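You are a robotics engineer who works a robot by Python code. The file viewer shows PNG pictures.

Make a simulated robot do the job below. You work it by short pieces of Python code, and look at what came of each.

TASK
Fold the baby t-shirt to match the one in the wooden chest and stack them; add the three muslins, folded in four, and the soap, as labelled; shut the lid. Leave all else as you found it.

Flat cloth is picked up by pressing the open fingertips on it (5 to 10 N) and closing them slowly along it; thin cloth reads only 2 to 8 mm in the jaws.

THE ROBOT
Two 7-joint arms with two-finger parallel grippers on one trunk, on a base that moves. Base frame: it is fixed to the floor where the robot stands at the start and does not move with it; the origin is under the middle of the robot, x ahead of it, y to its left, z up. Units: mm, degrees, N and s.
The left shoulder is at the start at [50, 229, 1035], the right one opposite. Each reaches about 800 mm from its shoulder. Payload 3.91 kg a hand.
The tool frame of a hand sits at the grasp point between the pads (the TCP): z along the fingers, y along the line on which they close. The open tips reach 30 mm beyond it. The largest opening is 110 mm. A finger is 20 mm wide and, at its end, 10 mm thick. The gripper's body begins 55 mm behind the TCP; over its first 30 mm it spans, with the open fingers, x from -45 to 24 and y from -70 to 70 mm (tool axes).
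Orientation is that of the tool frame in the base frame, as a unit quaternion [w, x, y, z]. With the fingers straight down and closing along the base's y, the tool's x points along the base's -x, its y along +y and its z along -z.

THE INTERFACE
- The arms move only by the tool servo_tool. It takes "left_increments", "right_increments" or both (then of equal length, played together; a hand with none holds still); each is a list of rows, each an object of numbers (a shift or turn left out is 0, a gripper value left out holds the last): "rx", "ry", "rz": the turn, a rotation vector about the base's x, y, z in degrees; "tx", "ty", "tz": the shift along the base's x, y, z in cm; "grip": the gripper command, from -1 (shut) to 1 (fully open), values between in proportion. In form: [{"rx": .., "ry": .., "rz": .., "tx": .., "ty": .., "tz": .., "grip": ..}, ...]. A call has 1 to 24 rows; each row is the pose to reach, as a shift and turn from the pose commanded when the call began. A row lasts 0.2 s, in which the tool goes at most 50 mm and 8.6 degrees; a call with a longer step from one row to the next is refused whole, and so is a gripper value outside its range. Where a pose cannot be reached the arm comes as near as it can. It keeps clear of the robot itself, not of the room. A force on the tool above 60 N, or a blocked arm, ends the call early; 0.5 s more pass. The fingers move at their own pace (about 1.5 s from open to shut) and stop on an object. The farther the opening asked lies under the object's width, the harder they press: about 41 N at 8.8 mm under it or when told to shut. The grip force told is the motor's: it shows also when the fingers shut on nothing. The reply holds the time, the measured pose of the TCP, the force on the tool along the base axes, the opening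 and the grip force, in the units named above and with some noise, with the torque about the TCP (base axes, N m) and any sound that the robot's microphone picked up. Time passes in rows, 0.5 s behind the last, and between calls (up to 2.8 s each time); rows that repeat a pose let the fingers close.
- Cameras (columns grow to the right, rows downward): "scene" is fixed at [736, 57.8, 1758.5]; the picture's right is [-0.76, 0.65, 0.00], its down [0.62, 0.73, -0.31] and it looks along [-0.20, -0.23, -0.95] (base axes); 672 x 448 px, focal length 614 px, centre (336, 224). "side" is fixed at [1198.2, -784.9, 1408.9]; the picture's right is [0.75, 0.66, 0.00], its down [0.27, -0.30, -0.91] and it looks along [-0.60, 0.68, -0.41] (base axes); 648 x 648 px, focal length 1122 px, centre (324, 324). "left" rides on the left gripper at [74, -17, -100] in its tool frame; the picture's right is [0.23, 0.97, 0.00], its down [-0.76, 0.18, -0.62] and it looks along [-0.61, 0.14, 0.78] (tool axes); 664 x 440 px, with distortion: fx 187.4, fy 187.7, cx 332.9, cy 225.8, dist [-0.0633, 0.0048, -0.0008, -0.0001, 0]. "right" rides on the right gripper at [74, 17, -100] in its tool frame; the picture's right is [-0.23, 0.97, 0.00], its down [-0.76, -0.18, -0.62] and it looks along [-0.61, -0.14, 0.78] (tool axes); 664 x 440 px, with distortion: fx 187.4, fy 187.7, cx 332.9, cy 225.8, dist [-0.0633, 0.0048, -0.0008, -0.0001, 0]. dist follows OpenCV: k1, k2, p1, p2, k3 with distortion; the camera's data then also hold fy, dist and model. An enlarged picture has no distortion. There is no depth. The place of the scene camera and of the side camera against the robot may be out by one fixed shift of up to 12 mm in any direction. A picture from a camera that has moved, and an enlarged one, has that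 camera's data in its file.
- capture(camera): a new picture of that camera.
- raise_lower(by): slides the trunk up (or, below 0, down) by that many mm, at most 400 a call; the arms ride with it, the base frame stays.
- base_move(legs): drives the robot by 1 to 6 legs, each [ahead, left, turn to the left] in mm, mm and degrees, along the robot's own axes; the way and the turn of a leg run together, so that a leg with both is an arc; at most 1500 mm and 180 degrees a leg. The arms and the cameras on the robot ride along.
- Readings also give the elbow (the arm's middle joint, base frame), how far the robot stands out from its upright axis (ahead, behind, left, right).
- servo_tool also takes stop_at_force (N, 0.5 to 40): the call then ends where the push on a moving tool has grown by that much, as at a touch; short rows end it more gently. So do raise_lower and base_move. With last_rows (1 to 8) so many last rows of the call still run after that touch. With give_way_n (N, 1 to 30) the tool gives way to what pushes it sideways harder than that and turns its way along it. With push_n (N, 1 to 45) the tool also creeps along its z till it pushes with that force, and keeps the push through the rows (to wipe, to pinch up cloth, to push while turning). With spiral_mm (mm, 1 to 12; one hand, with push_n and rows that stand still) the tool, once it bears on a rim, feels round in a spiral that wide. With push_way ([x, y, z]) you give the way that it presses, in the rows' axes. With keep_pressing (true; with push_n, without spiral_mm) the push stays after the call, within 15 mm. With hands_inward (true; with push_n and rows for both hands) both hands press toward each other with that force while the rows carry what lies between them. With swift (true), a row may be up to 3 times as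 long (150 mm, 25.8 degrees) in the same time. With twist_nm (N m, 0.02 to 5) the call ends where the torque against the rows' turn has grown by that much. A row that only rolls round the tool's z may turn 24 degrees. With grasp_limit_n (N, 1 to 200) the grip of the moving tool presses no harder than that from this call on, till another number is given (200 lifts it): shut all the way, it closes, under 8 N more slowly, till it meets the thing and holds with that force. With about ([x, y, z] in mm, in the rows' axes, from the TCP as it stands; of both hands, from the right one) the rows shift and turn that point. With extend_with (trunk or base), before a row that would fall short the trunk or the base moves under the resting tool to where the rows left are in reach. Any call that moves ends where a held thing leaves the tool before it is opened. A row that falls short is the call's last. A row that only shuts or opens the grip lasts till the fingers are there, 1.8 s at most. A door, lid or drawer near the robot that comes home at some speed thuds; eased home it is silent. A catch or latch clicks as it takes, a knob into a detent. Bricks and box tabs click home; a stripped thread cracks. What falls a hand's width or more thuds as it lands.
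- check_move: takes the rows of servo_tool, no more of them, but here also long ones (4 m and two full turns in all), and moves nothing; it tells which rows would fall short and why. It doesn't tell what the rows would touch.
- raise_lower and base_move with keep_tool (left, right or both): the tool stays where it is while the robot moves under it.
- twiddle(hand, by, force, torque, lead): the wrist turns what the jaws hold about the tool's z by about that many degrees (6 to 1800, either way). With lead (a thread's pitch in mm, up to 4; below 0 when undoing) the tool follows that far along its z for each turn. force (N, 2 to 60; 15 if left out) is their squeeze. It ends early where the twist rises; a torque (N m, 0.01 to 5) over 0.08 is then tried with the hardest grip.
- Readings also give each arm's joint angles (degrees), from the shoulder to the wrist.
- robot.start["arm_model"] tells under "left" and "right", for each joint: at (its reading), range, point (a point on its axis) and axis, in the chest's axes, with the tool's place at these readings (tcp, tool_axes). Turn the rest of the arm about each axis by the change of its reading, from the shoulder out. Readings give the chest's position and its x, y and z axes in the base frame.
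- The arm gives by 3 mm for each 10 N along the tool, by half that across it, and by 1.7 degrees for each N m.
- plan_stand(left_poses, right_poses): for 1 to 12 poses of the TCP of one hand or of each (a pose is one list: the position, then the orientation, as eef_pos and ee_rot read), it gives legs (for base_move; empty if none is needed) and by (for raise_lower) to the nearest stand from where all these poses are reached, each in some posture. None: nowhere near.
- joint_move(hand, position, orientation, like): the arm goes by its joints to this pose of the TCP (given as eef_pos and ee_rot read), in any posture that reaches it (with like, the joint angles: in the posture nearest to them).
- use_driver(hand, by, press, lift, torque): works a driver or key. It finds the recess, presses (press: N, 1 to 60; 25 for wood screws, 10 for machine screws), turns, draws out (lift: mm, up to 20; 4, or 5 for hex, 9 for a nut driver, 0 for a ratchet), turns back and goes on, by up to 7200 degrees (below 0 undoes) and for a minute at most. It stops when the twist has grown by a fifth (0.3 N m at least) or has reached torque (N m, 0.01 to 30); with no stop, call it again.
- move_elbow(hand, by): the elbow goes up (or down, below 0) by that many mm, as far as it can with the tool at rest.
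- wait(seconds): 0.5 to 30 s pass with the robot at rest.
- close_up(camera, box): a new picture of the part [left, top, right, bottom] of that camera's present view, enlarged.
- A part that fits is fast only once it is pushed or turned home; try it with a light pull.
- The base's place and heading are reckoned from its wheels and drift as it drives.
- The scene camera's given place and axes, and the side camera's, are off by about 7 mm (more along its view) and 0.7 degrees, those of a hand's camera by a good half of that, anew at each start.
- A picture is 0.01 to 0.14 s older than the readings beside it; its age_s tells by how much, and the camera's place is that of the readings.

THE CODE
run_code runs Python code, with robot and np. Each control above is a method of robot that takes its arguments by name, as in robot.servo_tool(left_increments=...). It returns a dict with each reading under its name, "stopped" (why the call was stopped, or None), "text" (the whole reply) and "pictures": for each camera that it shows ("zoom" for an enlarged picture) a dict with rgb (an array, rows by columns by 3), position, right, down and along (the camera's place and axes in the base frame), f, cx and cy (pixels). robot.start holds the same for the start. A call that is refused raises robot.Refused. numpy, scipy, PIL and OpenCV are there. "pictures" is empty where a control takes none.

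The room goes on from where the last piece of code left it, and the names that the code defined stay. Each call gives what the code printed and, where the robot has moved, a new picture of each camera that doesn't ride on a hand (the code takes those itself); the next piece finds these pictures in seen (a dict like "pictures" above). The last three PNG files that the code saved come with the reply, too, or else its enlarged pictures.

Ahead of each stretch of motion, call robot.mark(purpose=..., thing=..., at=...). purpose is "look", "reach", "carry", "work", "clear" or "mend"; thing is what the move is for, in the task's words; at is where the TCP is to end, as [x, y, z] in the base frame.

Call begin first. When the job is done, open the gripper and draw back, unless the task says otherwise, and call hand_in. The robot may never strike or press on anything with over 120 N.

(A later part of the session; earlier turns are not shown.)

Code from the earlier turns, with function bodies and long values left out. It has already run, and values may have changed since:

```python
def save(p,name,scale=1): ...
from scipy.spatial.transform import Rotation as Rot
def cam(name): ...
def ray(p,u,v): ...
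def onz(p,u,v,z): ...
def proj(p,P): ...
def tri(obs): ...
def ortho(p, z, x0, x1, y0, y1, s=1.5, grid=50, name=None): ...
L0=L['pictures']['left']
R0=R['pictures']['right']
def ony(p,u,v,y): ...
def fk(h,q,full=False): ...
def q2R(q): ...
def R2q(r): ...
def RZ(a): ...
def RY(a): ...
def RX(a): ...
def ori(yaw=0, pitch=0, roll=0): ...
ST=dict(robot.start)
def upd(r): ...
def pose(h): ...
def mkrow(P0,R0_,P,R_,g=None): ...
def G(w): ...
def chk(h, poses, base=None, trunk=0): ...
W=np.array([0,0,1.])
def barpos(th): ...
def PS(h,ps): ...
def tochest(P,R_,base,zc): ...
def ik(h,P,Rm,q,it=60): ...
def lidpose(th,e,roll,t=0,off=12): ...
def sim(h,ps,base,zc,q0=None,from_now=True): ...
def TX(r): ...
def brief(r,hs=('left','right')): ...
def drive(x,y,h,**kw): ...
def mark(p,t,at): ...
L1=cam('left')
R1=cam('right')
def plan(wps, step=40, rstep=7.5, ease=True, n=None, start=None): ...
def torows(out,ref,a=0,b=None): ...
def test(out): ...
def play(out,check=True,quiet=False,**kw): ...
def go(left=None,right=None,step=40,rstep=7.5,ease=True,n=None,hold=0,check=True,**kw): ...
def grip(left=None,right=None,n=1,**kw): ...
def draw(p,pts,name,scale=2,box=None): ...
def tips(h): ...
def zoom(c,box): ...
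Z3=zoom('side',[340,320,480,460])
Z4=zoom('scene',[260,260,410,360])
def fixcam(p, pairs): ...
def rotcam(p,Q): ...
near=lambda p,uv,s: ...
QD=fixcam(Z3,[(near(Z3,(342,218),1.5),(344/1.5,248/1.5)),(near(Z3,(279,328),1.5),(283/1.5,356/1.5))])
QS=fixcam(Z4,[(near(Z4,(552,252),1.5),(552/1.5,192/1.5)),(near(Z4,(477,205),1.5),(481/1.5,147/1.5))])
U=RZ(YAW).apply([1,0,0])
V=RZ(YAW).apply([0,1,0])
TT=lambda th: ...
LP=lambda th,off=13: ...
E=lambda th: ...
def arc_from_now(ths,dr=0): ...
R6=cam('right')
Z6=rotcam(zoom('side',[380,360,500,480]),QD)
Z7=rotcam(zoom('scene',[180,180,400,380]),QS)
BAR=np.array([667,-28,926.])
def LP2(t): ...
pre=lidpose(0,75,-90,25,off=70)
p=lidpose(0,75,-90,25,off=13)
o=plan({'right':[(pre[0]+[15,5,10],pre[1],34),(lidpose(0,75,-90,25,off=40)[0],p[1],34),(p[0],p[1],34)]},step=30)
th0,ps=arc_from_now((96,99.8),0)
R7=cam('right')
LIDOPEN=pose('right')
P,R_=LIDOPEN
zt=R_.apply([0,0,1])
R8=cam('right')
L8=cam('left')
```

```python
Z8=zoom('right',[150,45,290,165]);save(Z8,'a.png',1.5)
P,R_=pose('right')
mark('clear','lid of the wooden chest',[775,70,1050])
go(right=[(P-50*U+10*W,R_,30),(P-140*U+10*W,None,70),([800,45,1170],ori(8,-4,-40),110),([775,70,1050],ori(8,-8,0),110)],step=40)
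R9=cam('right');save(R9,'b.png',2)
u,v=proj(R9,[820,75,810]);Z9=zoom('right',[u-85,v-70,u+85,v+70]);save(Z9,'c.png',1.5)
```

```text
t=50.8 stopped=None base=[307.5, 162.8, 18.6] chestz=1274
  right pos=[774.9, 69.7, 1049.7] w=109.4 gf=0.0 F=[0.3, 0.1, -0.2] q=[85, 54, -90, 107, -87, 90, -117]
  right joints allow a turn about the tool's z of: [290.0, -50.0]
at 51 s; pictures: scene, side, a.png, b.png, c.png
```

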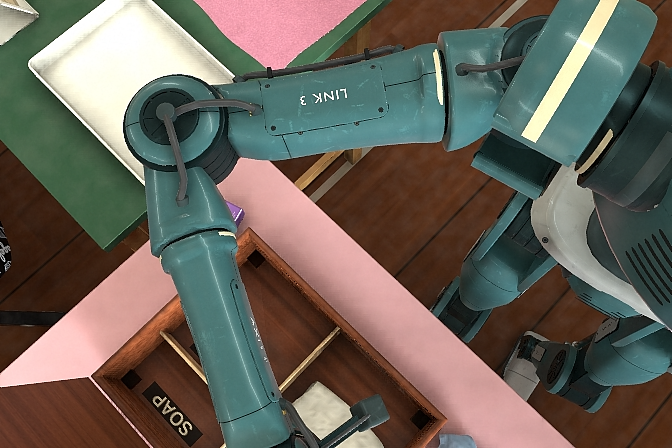

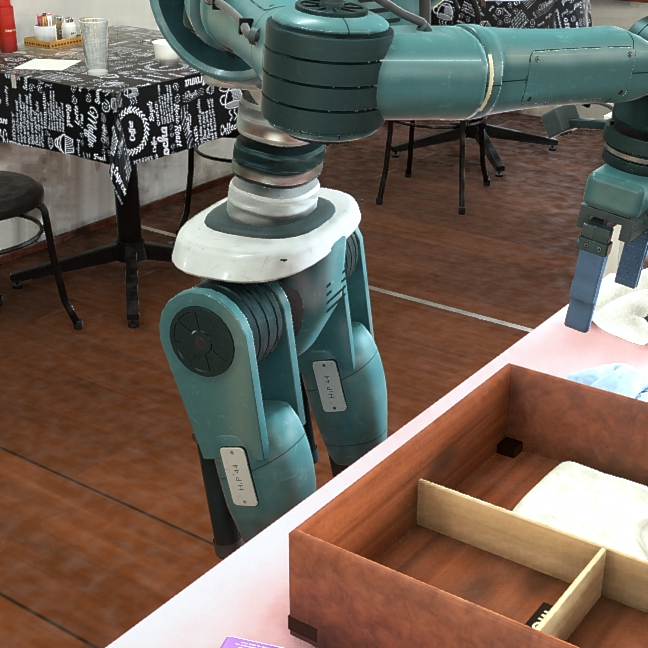

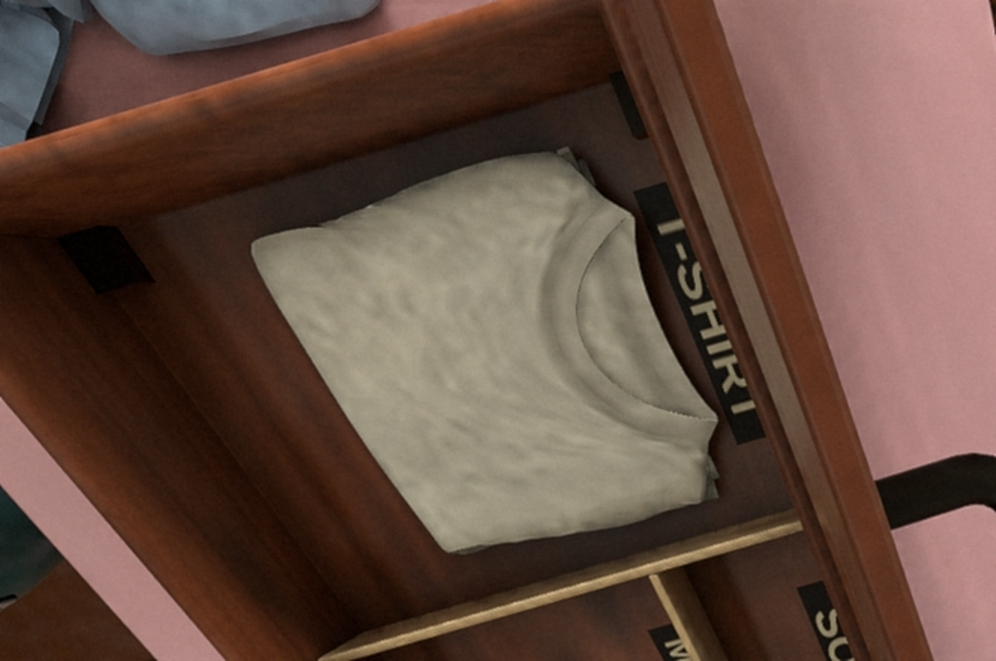

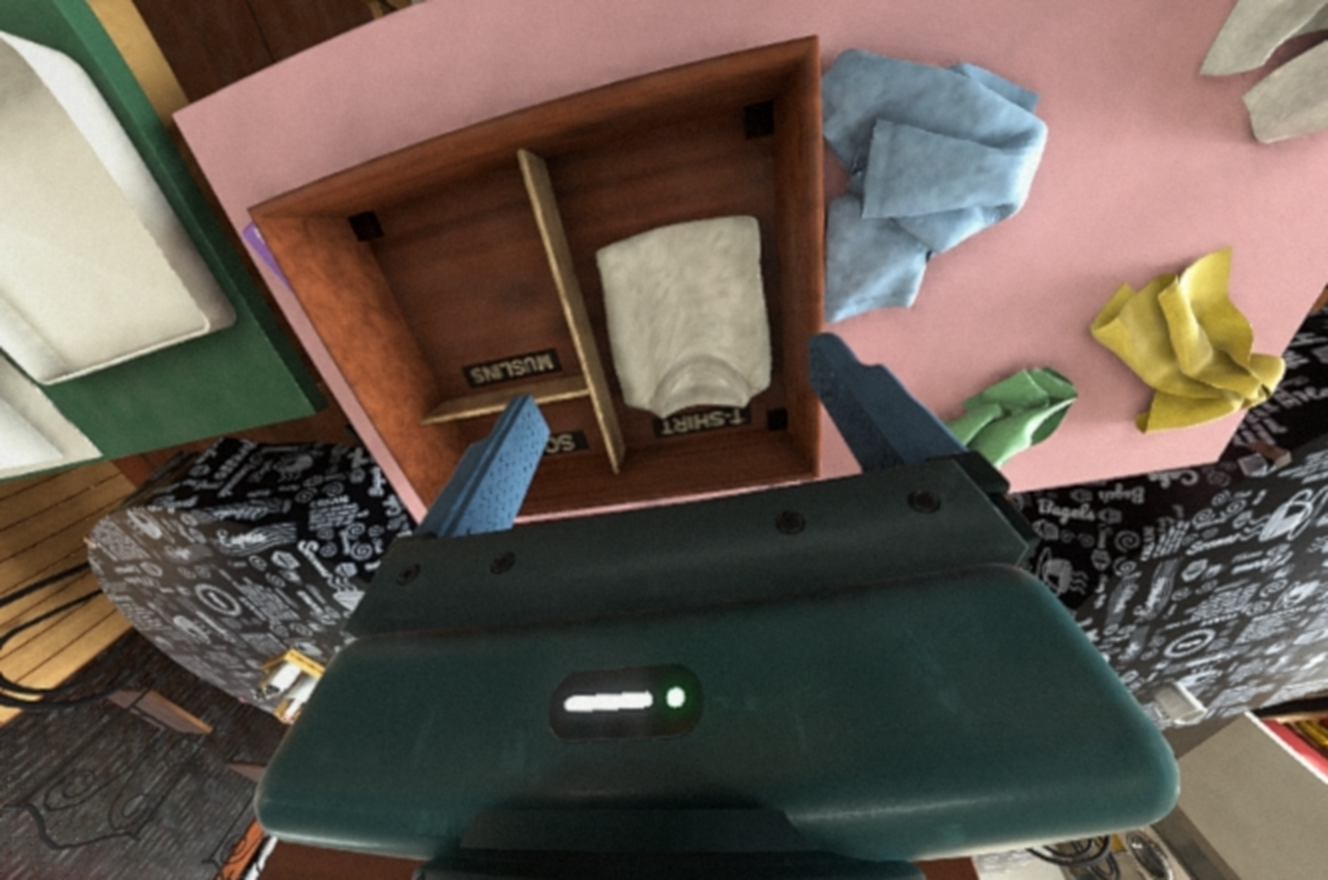

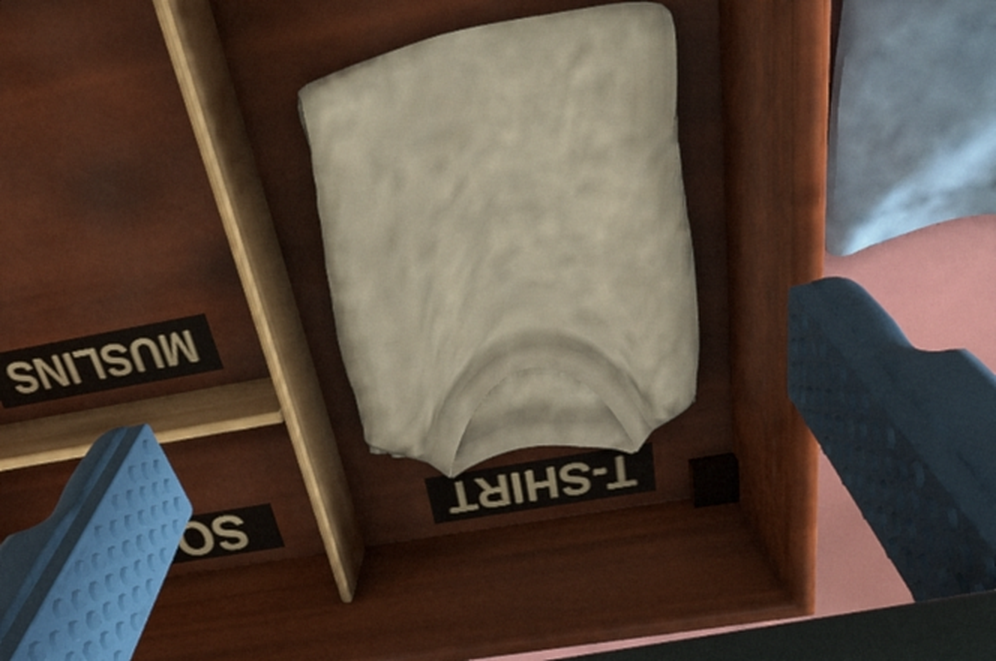

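```python
ZL=zoom('left',[200,165,460,270]);ZR=zoom('right',[220,150,480,255])
draw(ZL,tips('left'),'a.png',2);draw(ZR,tips('right'),'b.png',2)
print(ZL['rgb'].shape,ZL['f'],ZL['cx'],ZL['cy'],ZL['along'],L8['along'])
for Z,h in((ZL,'left'),(ZR,'right')):
    print(h,[(proj(Z,P)*2).round().tolist() for P in tips(h)])
```

```text
(441, 664, 3) 460.6 339.7 241.2 [ 0.5392  0.3255 -0.7767] [ 0.539   0.3255 -0.7768]
left [[1019.0, 361.0], [1076.0, 373.0], [322.0, 211.0], [250.0, 196.0], [968.0, 457.0], [1020.0, 467.0], [323.0, 330.0], [257.0, 317.0]]
right [[911.0, 300.0], [981.0, 286.0], [230.0, 445.0], [174.0, 457.0], [911.0, 416.0], [975.0, 404.0], [281.0, 539.0], [229.0, 549.0]]
at 51 s; pictures: a.png, b.png
```

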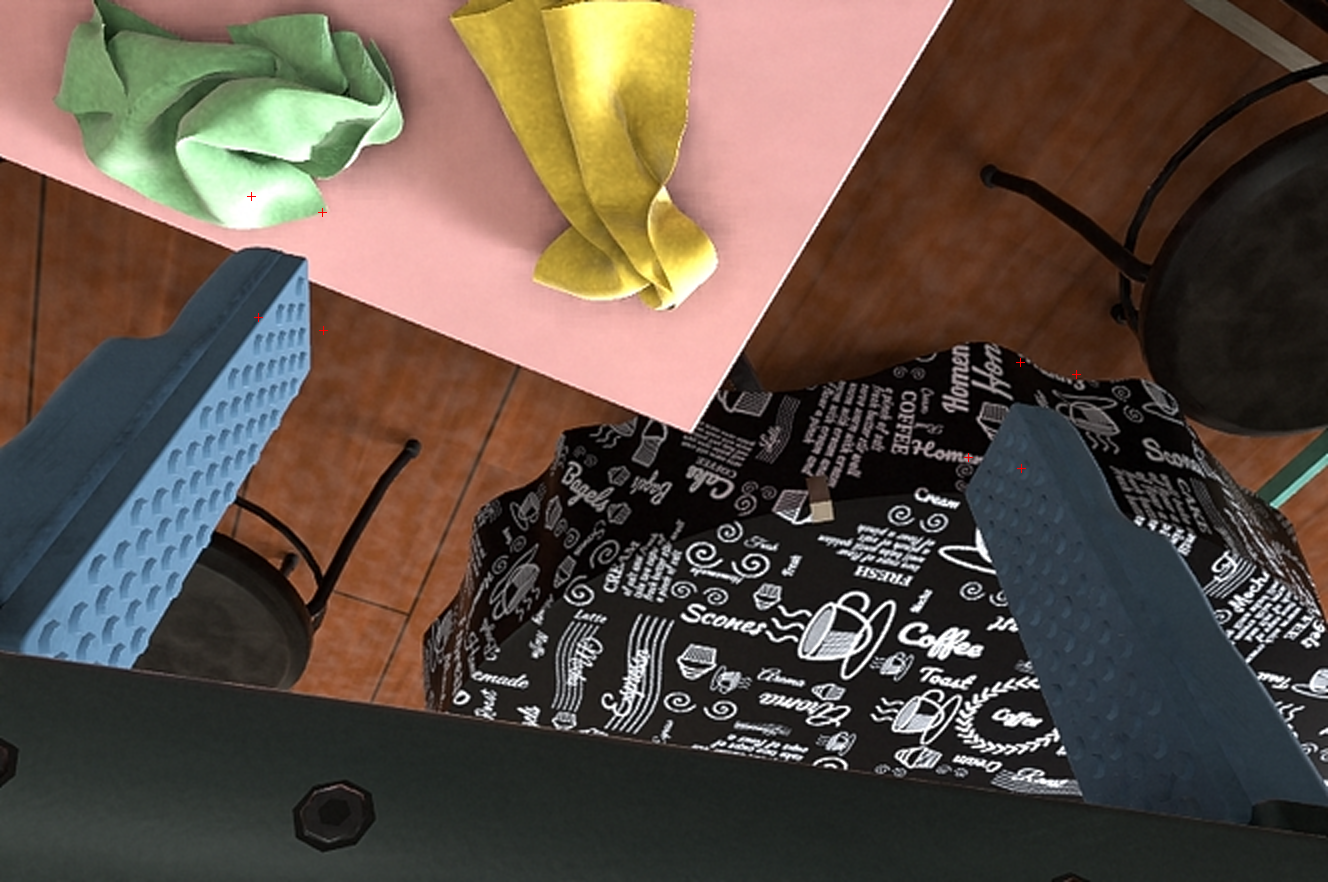

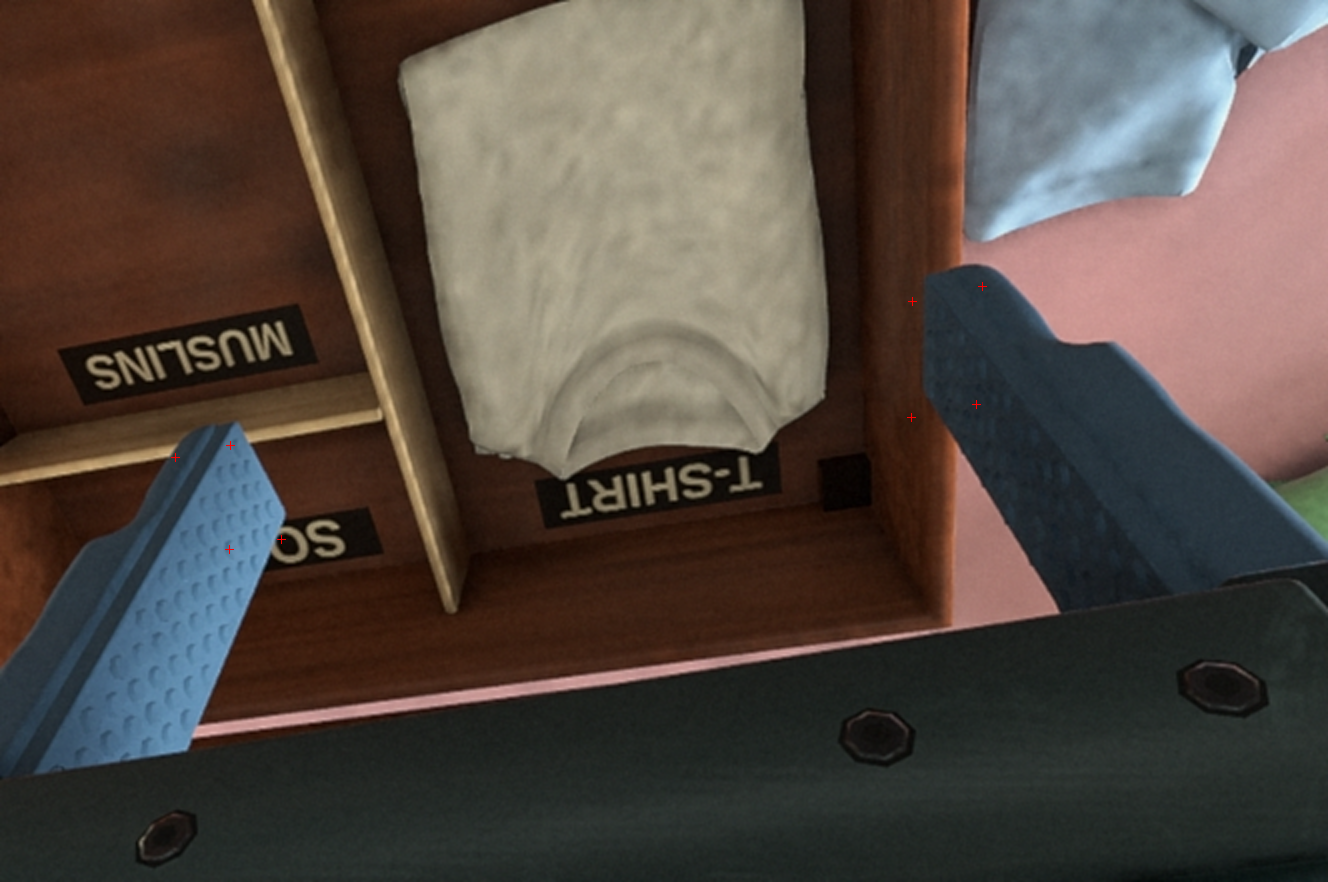

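```python
from scipy.optimize import least_squares
CAL={k:np.zeros(6) for k in('left','right','scene','side')}
def cal(p,name,c=None,base=None):
    c=CAL[name] if c is None else c
    C=np.array([p['right'],p['down'],p['along']]).T
    q=dict(p);C2=C@Rot.from_rotvec(np.radians(c[:3])).as_matrix();pos=np.array(p['position'])+C@c[3:]
    if base is not None:
        Q=RZ(base[2]);C2=Q.as_matrix()@C2;pos=Q.apply(pos-[307,163,0])+[307+base[0],163+base[1],0]
    q['right'],q['down'],q['along']=C2.T;q['position']=pos;return q
Sx=seen['scene'];Dx=seen['side']
h2=lambda u,v:((u+.5)/2-.5,(v+.5)/2-.5)
views=dict(L0=(L0,'left',0),R0=(R0,'right',0),L1=(L1,'left',1),R1=(R1,'right',1),R6=(R6,'right',1),R8=(R8,'right',1),R9=(R9,'right',1),L8=(L8,'left',1),S=(Sx,'scene',2),D=(Dx,'side',2))
o1=lambda x,y:tuple(proj(R1,[x,y,785]))
OBS=dict(
 A=[('S',(253,147)),('R0',h2(588,426)),('R8',h2(427,500)),('R9',h2(174,117)),('R6',h2(161,103)),('R1',o1(559,-368))],
 B=[('L0',h2(1094,325)),('D',(607,275)),('L8',h2(870,99)),('R1',o1(461,705))],
 C=[('L8',h2(671,431)),('R9',h2(1218,460)),('R6',h2(1203,473)),('R1',o1(1003,756))],
 FL=[('R9',h2(818,35)),('R8',h2(202,172)),('D',(510,364)),('S',(447,419))],
 FR=[('R9',h2(249,210)),('R8',h2(421,465)),('D',(289,531)),('S',(250,227))],
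 BL=[('R9',h2(819,477)),('L8',h2(301,226))],
 YC=[('R9',h2(1230,247)),('R6',h2(1216,264)),('L8',h2(670,260)),('R0',h2(1218,417))],
 WT=[('L0',h2(850,412)),('R0',h2(1205,351)),('L8',h2(652,118)),('R9',h2(1201,74)),('R6',h2(1187,95))],
 BC=[('R9',h2(913,306)),('L8',h2(446,158)),('R6',h2(908,313)),('L0',h2(641,498))],
 DV=[('R9',h2(521,150)),('R8',h2(355,333)),('D',(419,479)),('S',(339,327))])
TL=tips('left');TR=tips('right')
FIX=[(ZL,'left',TL[i],h2(*uv)) for i,uv in((0,(1013,405)),(4,(966,490)),(2,(306,260)),(6,(310,375)))]+[(ZR,'right',TR[i],h2(*uv)) for i,uv in((0,(926,277)),(4,(925,395)),(2,(239,423)),(6,(285,514)))]
FIX+=[(Z3,'side',near(Z3,(342,218),1.5),(344/1.5,248/1.5)),(Z3,'side',near(Z3,(279,328),1.5),(283/1.5,356/1.5)),(Z4,'scene',near(Z4,(552,252),1.5),(552/1.5,192/1.5)),(Z4,'scene',near(Z4,(477,205),1.5),(481/1.5,147/1.5))]
names=list(OBS);X0=np.array([tri([(views[v][0],*uv) for v,uv in OBS[n]])[0] for n in names])
cn=['left','right','scene','side']
def resid(x,show=False):
    cs={k:x[6*i:6*i+6] for i,k in enumerate(cn)};b=x[24:27];X=x[27:].reshape(-1,3);r=[]
    vv={k:cal(p,n,cs[n],b if s==0 else None) for k,(p,n,s) in views.items()}
    for n,P in zip(names,X):
        for v,uv in OBS[n]:
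            p=vv[v];d=np.linalg.norm(P-p['position']);e=(proj(p,P)-uv)*d/p['f'];r+=list(e/(1.5+d*.004))
            if show: print(n,v,e.round(1),end='; ')
    for p,n,P,uv in FIX:
        q=cal(p,n,cs[n]);e=(proj(q,P)-uv)*np.linalg.norm(P-q['position'])/q['f'];r+=list(e/(.7 if n in('left','right') else 2.5))
        if show: print('fix',n,e.round(1),end='; ')
    for k in cn: r+=list(cs[k][:3]/.7)+list(cs[k][3:]/(4 if k in('left','right') else 9))
    r+=list(b/[3,3,.3]);r+=[(X[0,2]-X[1,2])/2,(X[1,2]-X[2,2])/2,(X[3,2]-X[4,2]),(X[3,2]-X[5,2])]
    return np.array(r)
s=least_squares(resid,np.r_[np.zeros(27),X0.ravel()],loss='soft_l1');resid(s.x,True)
print();
for i,k in enumerate(cn): CAL[k]=s.x[6*i:6*i+6];print(k,CAL[k].round(2))
print(s.x[24:27]);PT=dict(zip(names,s.x[27:].reshape(-1,3).round(1)));print(PT)
```

```text
A S [-0.6  3.6]; A R0 [-0.4  1.1]; A R8 [ 0.  -0.7]; A R9 [-3.  -4.1]; A R6 [-1.8  1.7]; A R1 [12.1  3. ]; B L0 [-2.3 -0.7]; B D [6.2 0.6]; B L8 [-4.   1.7]; B R1 [12.  -3.9]; C L8 [10.8 -0.7]; C R9 [-5.1  5. ]; C R6 [-2.2 -1.7]; C R1 [18.1 -3.6]; FL R9 [-0.2  2.3]; FL R8 [-10.6   0.3]; FL D [-4.2  1.1]; FL S [-1.6 -2.5]; FR R9 [-0.7  0. ]; FR R8 [-1.9  2. ]; FR D [3.3 1.5]; FR S [-0.5  3.7]; BL R9 [-3.   1.3]; BL L8 [15.1 -1.9]; YC R9 [-1.   3.8]; YC R6 [-1.5 -1.4]; YC L8 [ 0.6 -2.4]; YC R0 [15.2  0.4]; WT L0 [-1.9 -2.2]; WT R0 [10.7  3.2]; WT L8 [ 1.8 -0.7]; WT R9 [-0.6  2.2]; WT R6 [-0.7 -1.4]; BC R9 [ 0.9 -0.3]; BC L8 [-1.7  2.4]; BC R6 [0.9 0.3]; BC L0 [-1.8 -5.8]; DV R9 [0.8 0.9]; DV R8 [-3.5  2.7]; DV D [-0.2  5.1]; DV S [-0.4  0.3]; fix left [ 0.5 -0.3]; fix left [-0.2  1.5]; fix left [ 0.1 -0.2]; fix left [-0.2  0.1]; fix right [-0.3 -0.3]; fix right [-0.4 -0.4]; fix right [ 0.3 -0.3]; fix right [1.1 0.5]; fix side [-0.2 -0.9]; fix side [-0.4 -0.6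]; fix scene [0.8 0. ]; fix scene [ 0.  -0.6]; 
left [ 0.8  -0.01  0.3   1.37 -5.13  2.38]
right [-0.39 -0.06 -0.04 -1.58  2.87  0.01]
scene [-0.63 -0.12 -0.32  0.3   3.25  4.6 ]
side [ 0.07  0.08  0.01 -1.54 -1.85 -1.13]
[-3.6647309  -0.14939217  0.25523543]
{'A': array([ 566.3, -368.6,  776.8]), 'B': array([463.4, 715.6, 778.4]), 'C': array([1010. ,  776.6,  780. ]), 'FL': array([626.1, 158.6, 881.1]), 'FR': array([ 667.4, -223.1,  880.9]), 'BL': array([920.9, 187.3, 881.3]), 'YC': array([750.4, 603.7, 787.5]), 'WT': array([621.8, 500.2, 784.2]), 'BC': array([791.9, 289.4, 797.3]), 'DV': array([654.8, -32.5, 832.8])}
at 51 s; pictures: none, as the robot has not moved
```

```python
def cam(name): return cal(robot.capture(camera=name)['pictures'][name],name)
def zoom(c,box): return cal(robot.close_up(camera=c,box=[int(round(b)) for b in box])['pictures']['zoom'],c)
def zat(c,P,r,p=None):
    # enlarged picture round the point P, about r mm each way
    p=p or cam(c);P=np.array(P,float)
    d=P-p['position'];d/=np.linalg.norm(d);a=np.cross(d,p['down']);a/=np.linalg.norm(a);b=np.cross(d,a)
    uv=proj(p,np.array([P+r*a,P-r*a,P+r*b,P-r*b]));H,Wd=p['rgb'].shape[:2]
    lo=np.maximum(uv.min(0),0);hi=np.minimum(uv.max(0),[Wd,H])
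    return zoom(c,[lo[0],lo[1],hi[0],hi[1]])
R9c=cal(R9,'right')
ortho(R9c,803,600,1000,-260,220,s=2.4,grid=50,name='a.png')
B1=zoom('right',[400,15,545,170]);save(B1,'b.png',2)
B2=zoom('left',[180,0,285,90]);save(B2,'c.png',2)
print('model corners',tri([(cal(Z8,'right'),252/1.5,243/1.5),(cal(Z9,'right'),668/1.5,6/1.5)]),tri([(cal(Z8,'right'),636/1.5,219/1.5),(cal(Z9,'right'),636/1.5,452/1.5)]),tri([(cal(Z8,'right'),718/1.5,420/1.5),(cal(Z9,'right'),452/1.5,476/1.5)]),tri([(cal(Z8,'right'),447/1.5,551/1.5),(cal(Z9,'right'),300/1.5,92/1.5)]))
```

```text
model corners (array([712.9, 140.6, 791. ]), [0.9, 0.9]) (array([886.7, 130.9, 796.3]), [2.6, 2.6]) (array([894.3,  45.4, 793.8]), [1.9, 1.9]) (array([728.7,   3.7, 796.2]), [0.5, 0.5])
at 51 s; pictures: a.png, b.png, c.png
```

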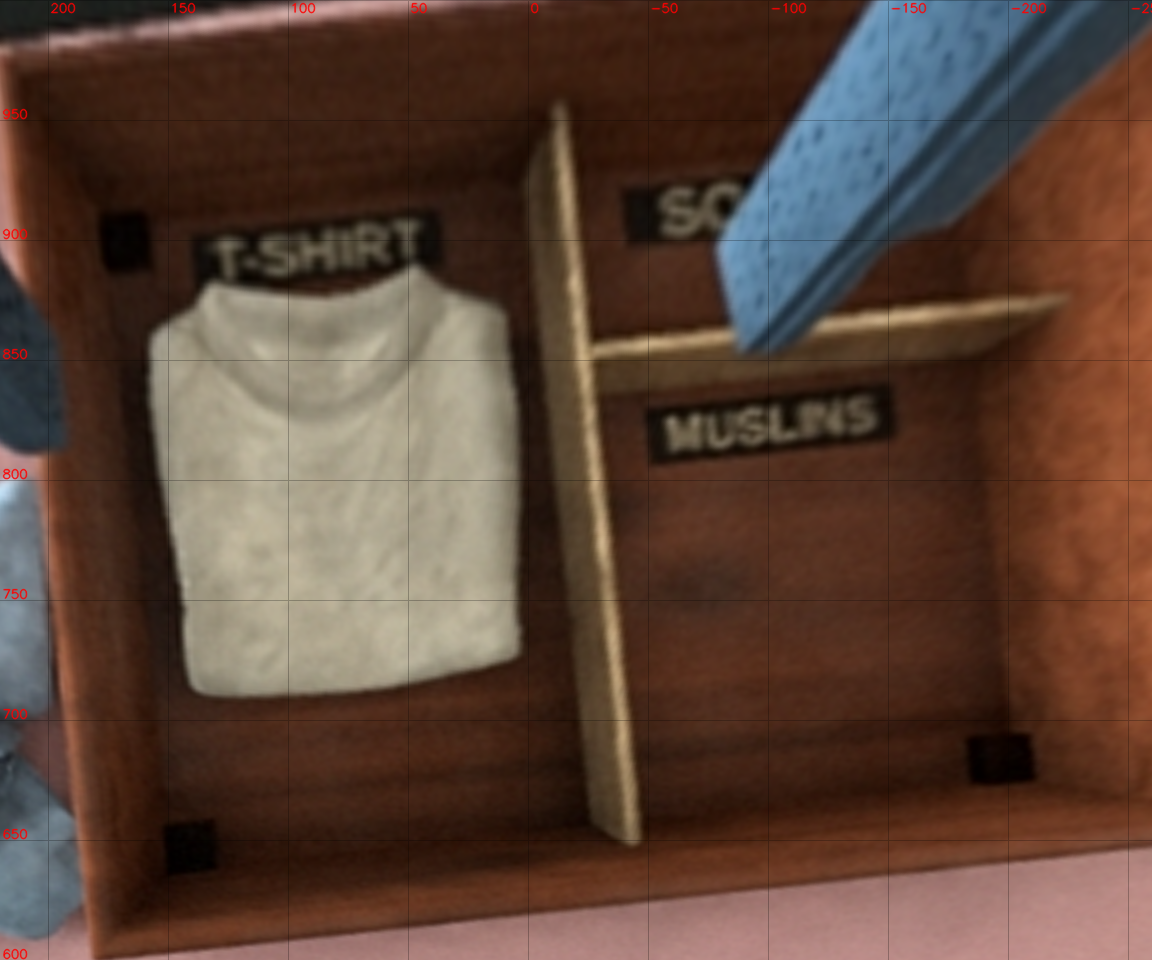

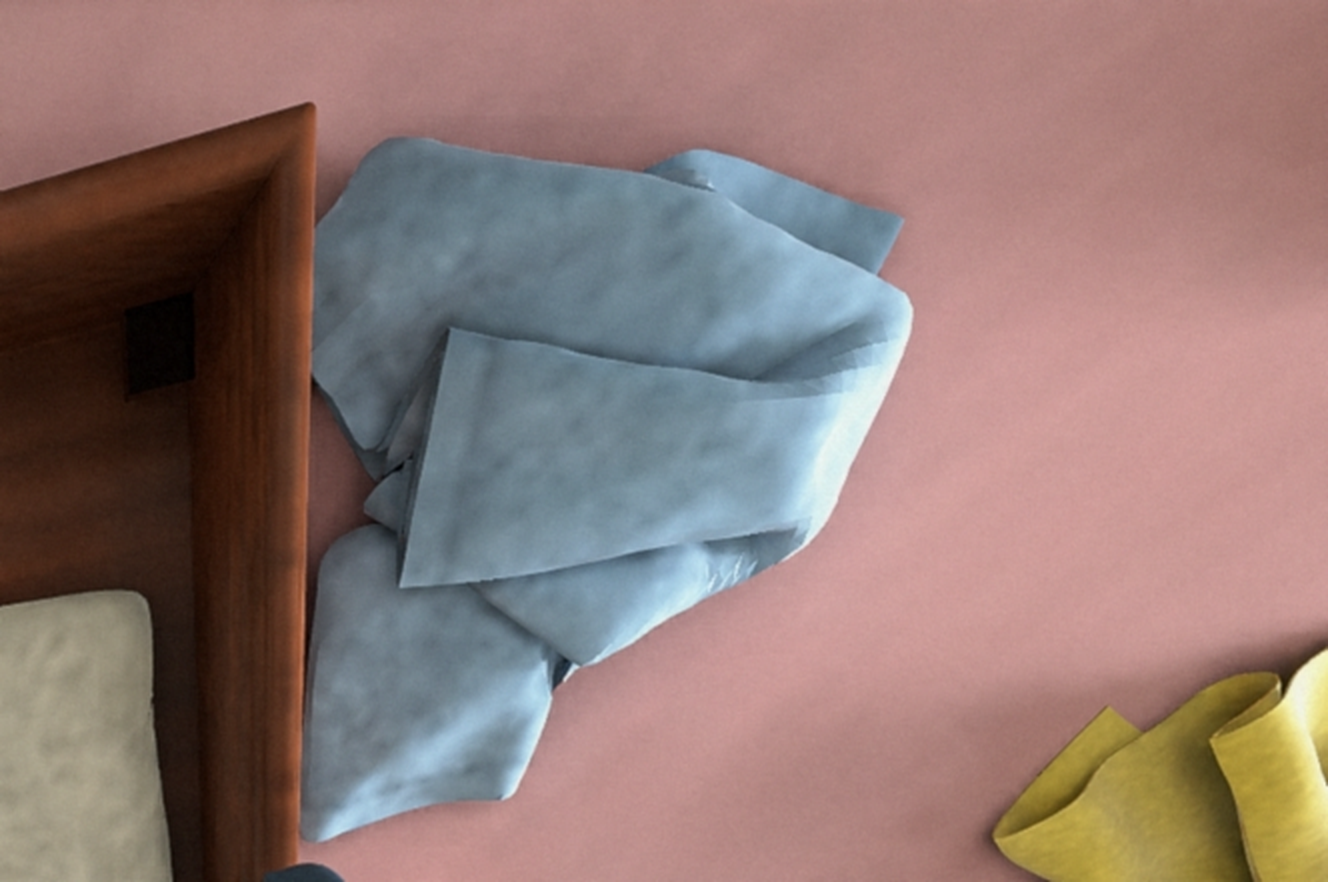

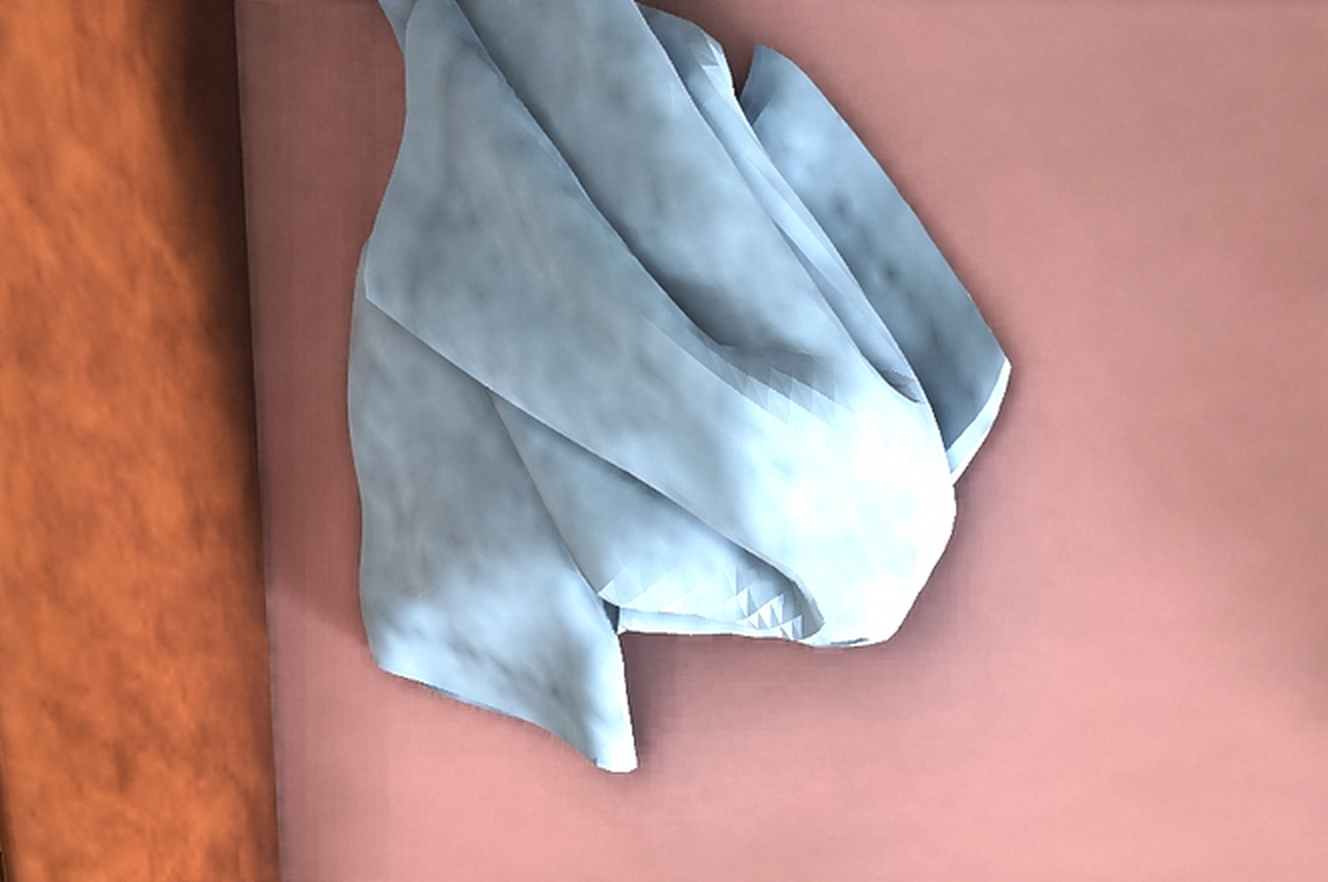

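```python
print('chair foot',onz(cal(L0,'left'),1005/2,268/2,0).round(),onz(cal(L8,'left'),888/2,240/2,0).round(),onz(cal(L8,'left'),791/2,329/2,0).round())
YAW=5.6;U=RZ(YAW).apply([1,0,0]);V=RZ(YAW).apply([0,1,0]);ZT=779.
mark('reach','baby t-shirt',[700,250,830])
drive(265,395,5.6)
brief(robot.raise_lower(by=-100))
Ra=cam('right');La=cam('left')
B3=zat('right',[705,275,800],140);save(B3,'a.png',2)
ortho(Ra,790,450,1100,100,800,s=1.5,name='b.png');
```

```text
chair foot [ 442. 1274.    0.] [ 434. 1278.    0.] [ 843. 1206.    0.]
t=53.7 stopped=None base=[261.6, 388.7, 4.8] chestz=1274
  left pos=[772.2, 695.7, 1291.9] w=110.0 gf=0.3 F=[-0.2, 0.2, 0.3] q=[129, 35, -118, 70, 120, -97, 29]
  right pos=[700.8, 189.3, 1050.1] w=109.4 gf=0.0 F=[0.1, 0.0, -0.3] q=[85, 54, -90, 108, -87, 90, -117]
t=55.5 stopped=None base=[261.6, 388.9, 4.8] chestz=1174
  left pos=[771.9, 695.6, 1192.7] w=110.0 gf=0.1 F=[0.2, 0.3, 0.4] q=[128, 35, -118, 70, 120, -97, 29]
  right pos=[700.8, 189.3, 950.5] w=109.4 gf=0.1 F=[0.1, 0.1, -0.5] q=[85, 54, -90, 108, -87, 90, -117]
at 56 s; pictures: scene, side, a.png, b.png
```

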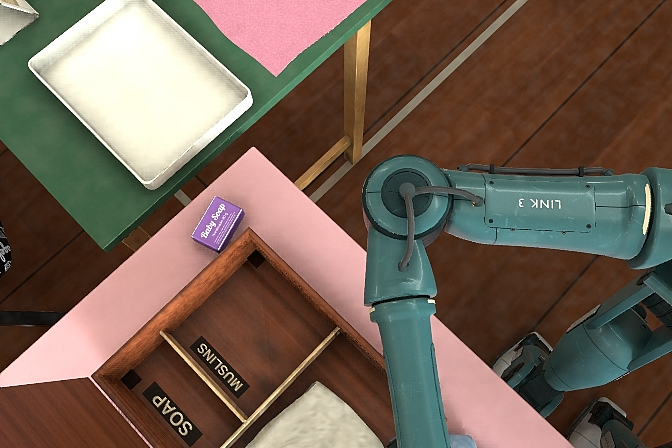

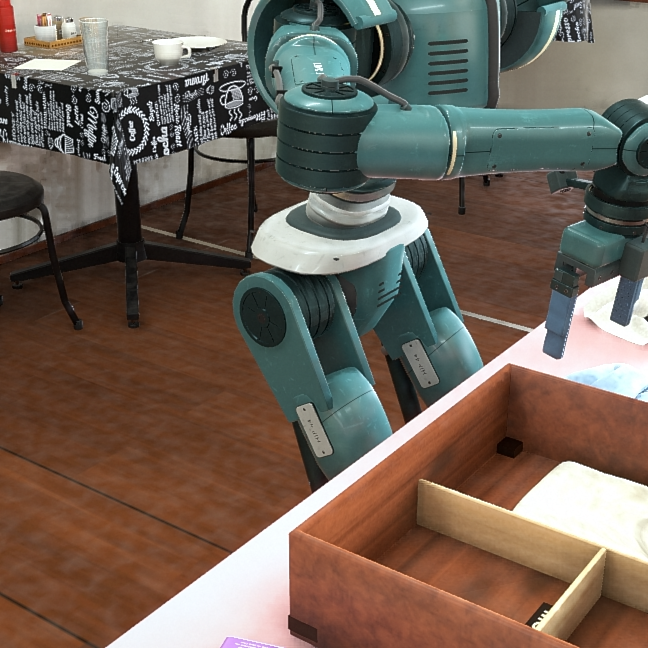

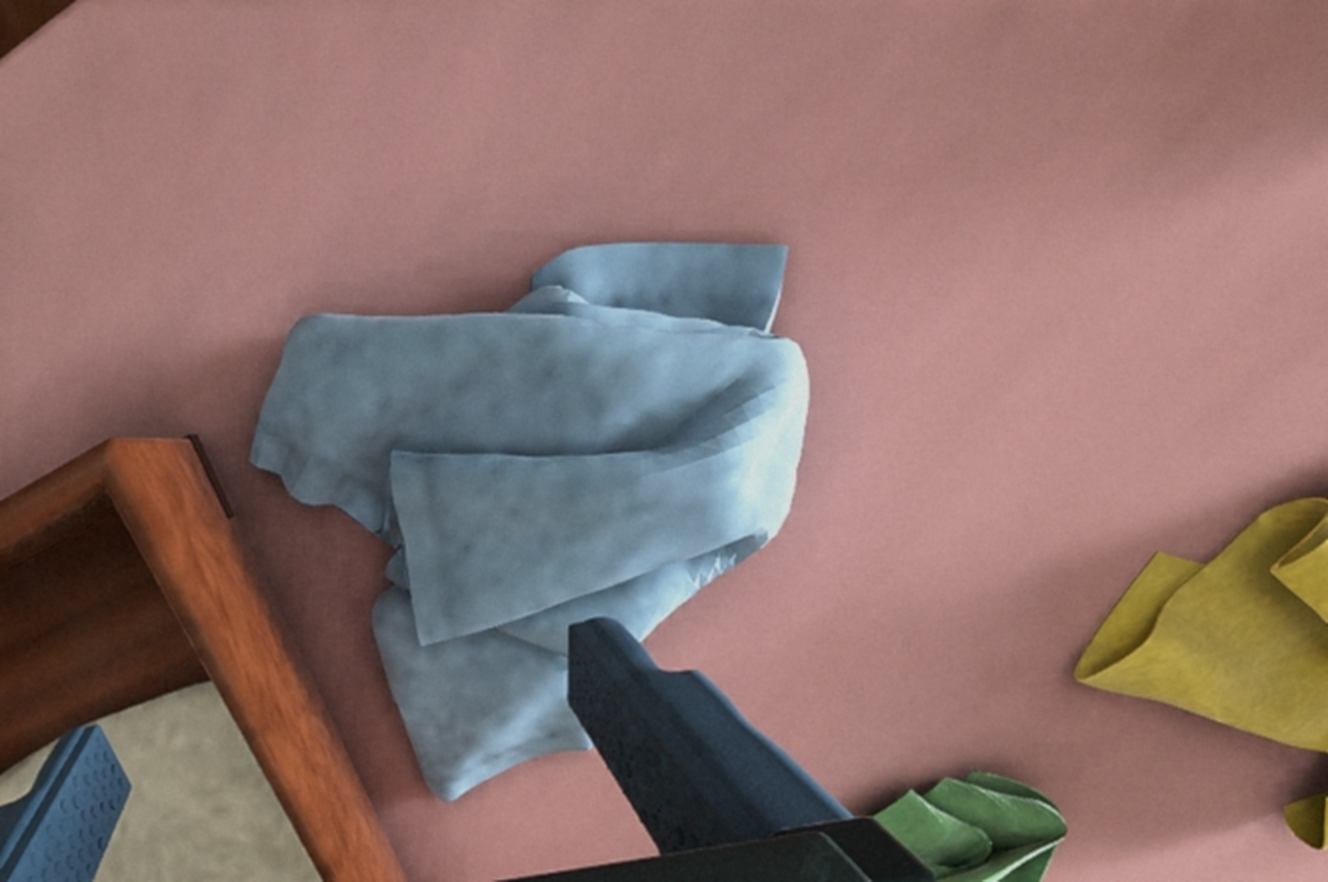

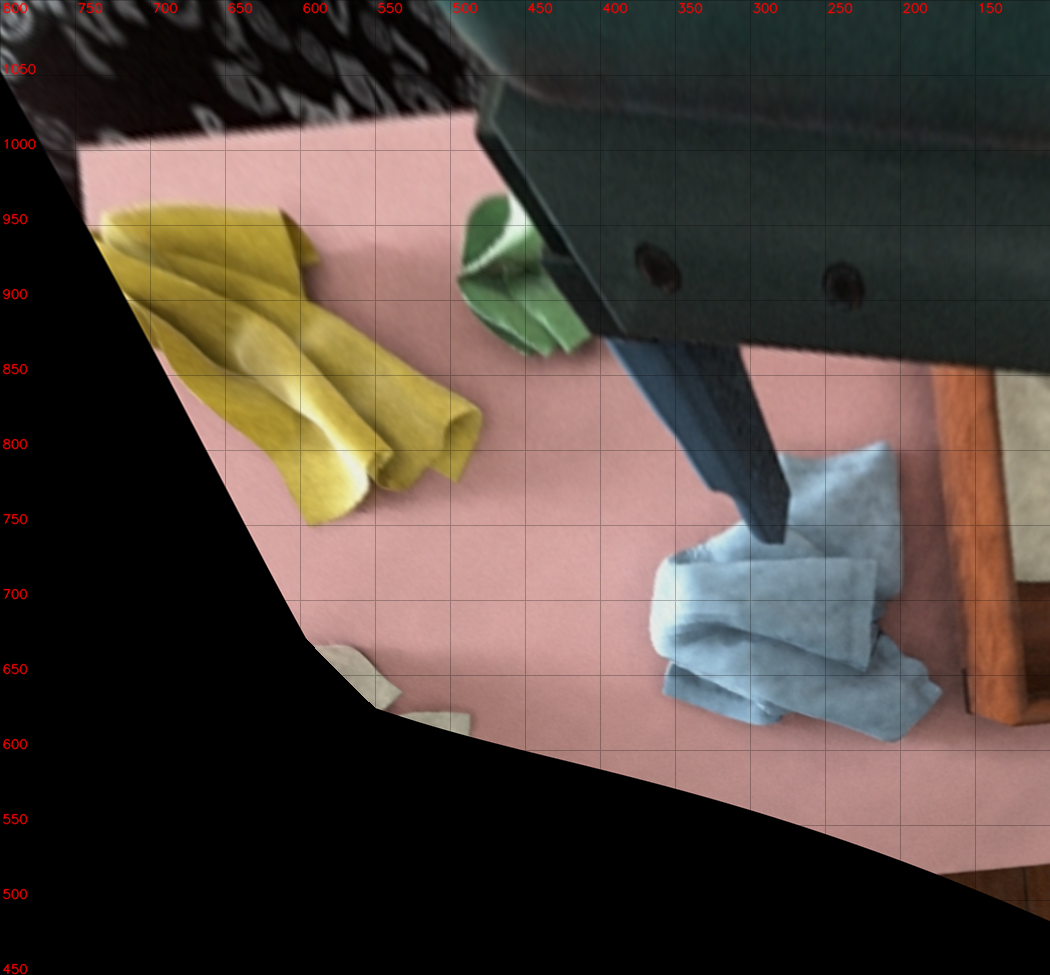

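```python
def t2(*obs): return tri([(p,*h2(u,v)) for p,u,v in obs])
print('top cuff near',t2((B1,450,328),(B3,391,451)))
print('top cuff far',t2((B1,400,587),(B3,421,645)))
print('armpit',t2((B1,760,381),(B3,655,451)))
print('low cuff L',t2((B1,904,219),(B3,787,246)))
print('far piece R',t2((B1,318,840),(B3,452,800)))
print('cross',t2((B1,468,585),(B3,497,628)))
print('small tip',t2((B1,364,511),(B3,387,573)))
print('shoulder',t2((B1,810,520),(B3,765,532)))
B4=zoom('side',[555,345,648,410]);save(B4,'a.png',1.5)
B5=zat('right',[690,250,800],65);save(B5,'b.png',2)
B6=zat('left',[700,280,800],130);save(B6,'c.png',2)
```

```text
top cuff near (array([653. , 222.4, 818.6]), [1.1, 1.1])
top cuff far (array([716.8, 216.4, 827.4]), [1.5, 1.5])
armpit (array([676.5, 294.3, 848.2]), [1.9, 1.9])
low cuff L (array([639.2, 349.9, 806.8]), [0.9, 0.9])
far piece R (array([802.8, 213.1, 798.2]), [1.1, 1.1])
cross (array([720. , 244.1, 818.4]), [1.0, 1.0])
small tip (array([693.7, 211.3, 800.8]), [1.9, 1.9])
shoulder (array([710.5, 328. , 840.4]), [0.8, 0.8])
at 56 s; pictures: a.png, b.png, c.png
```

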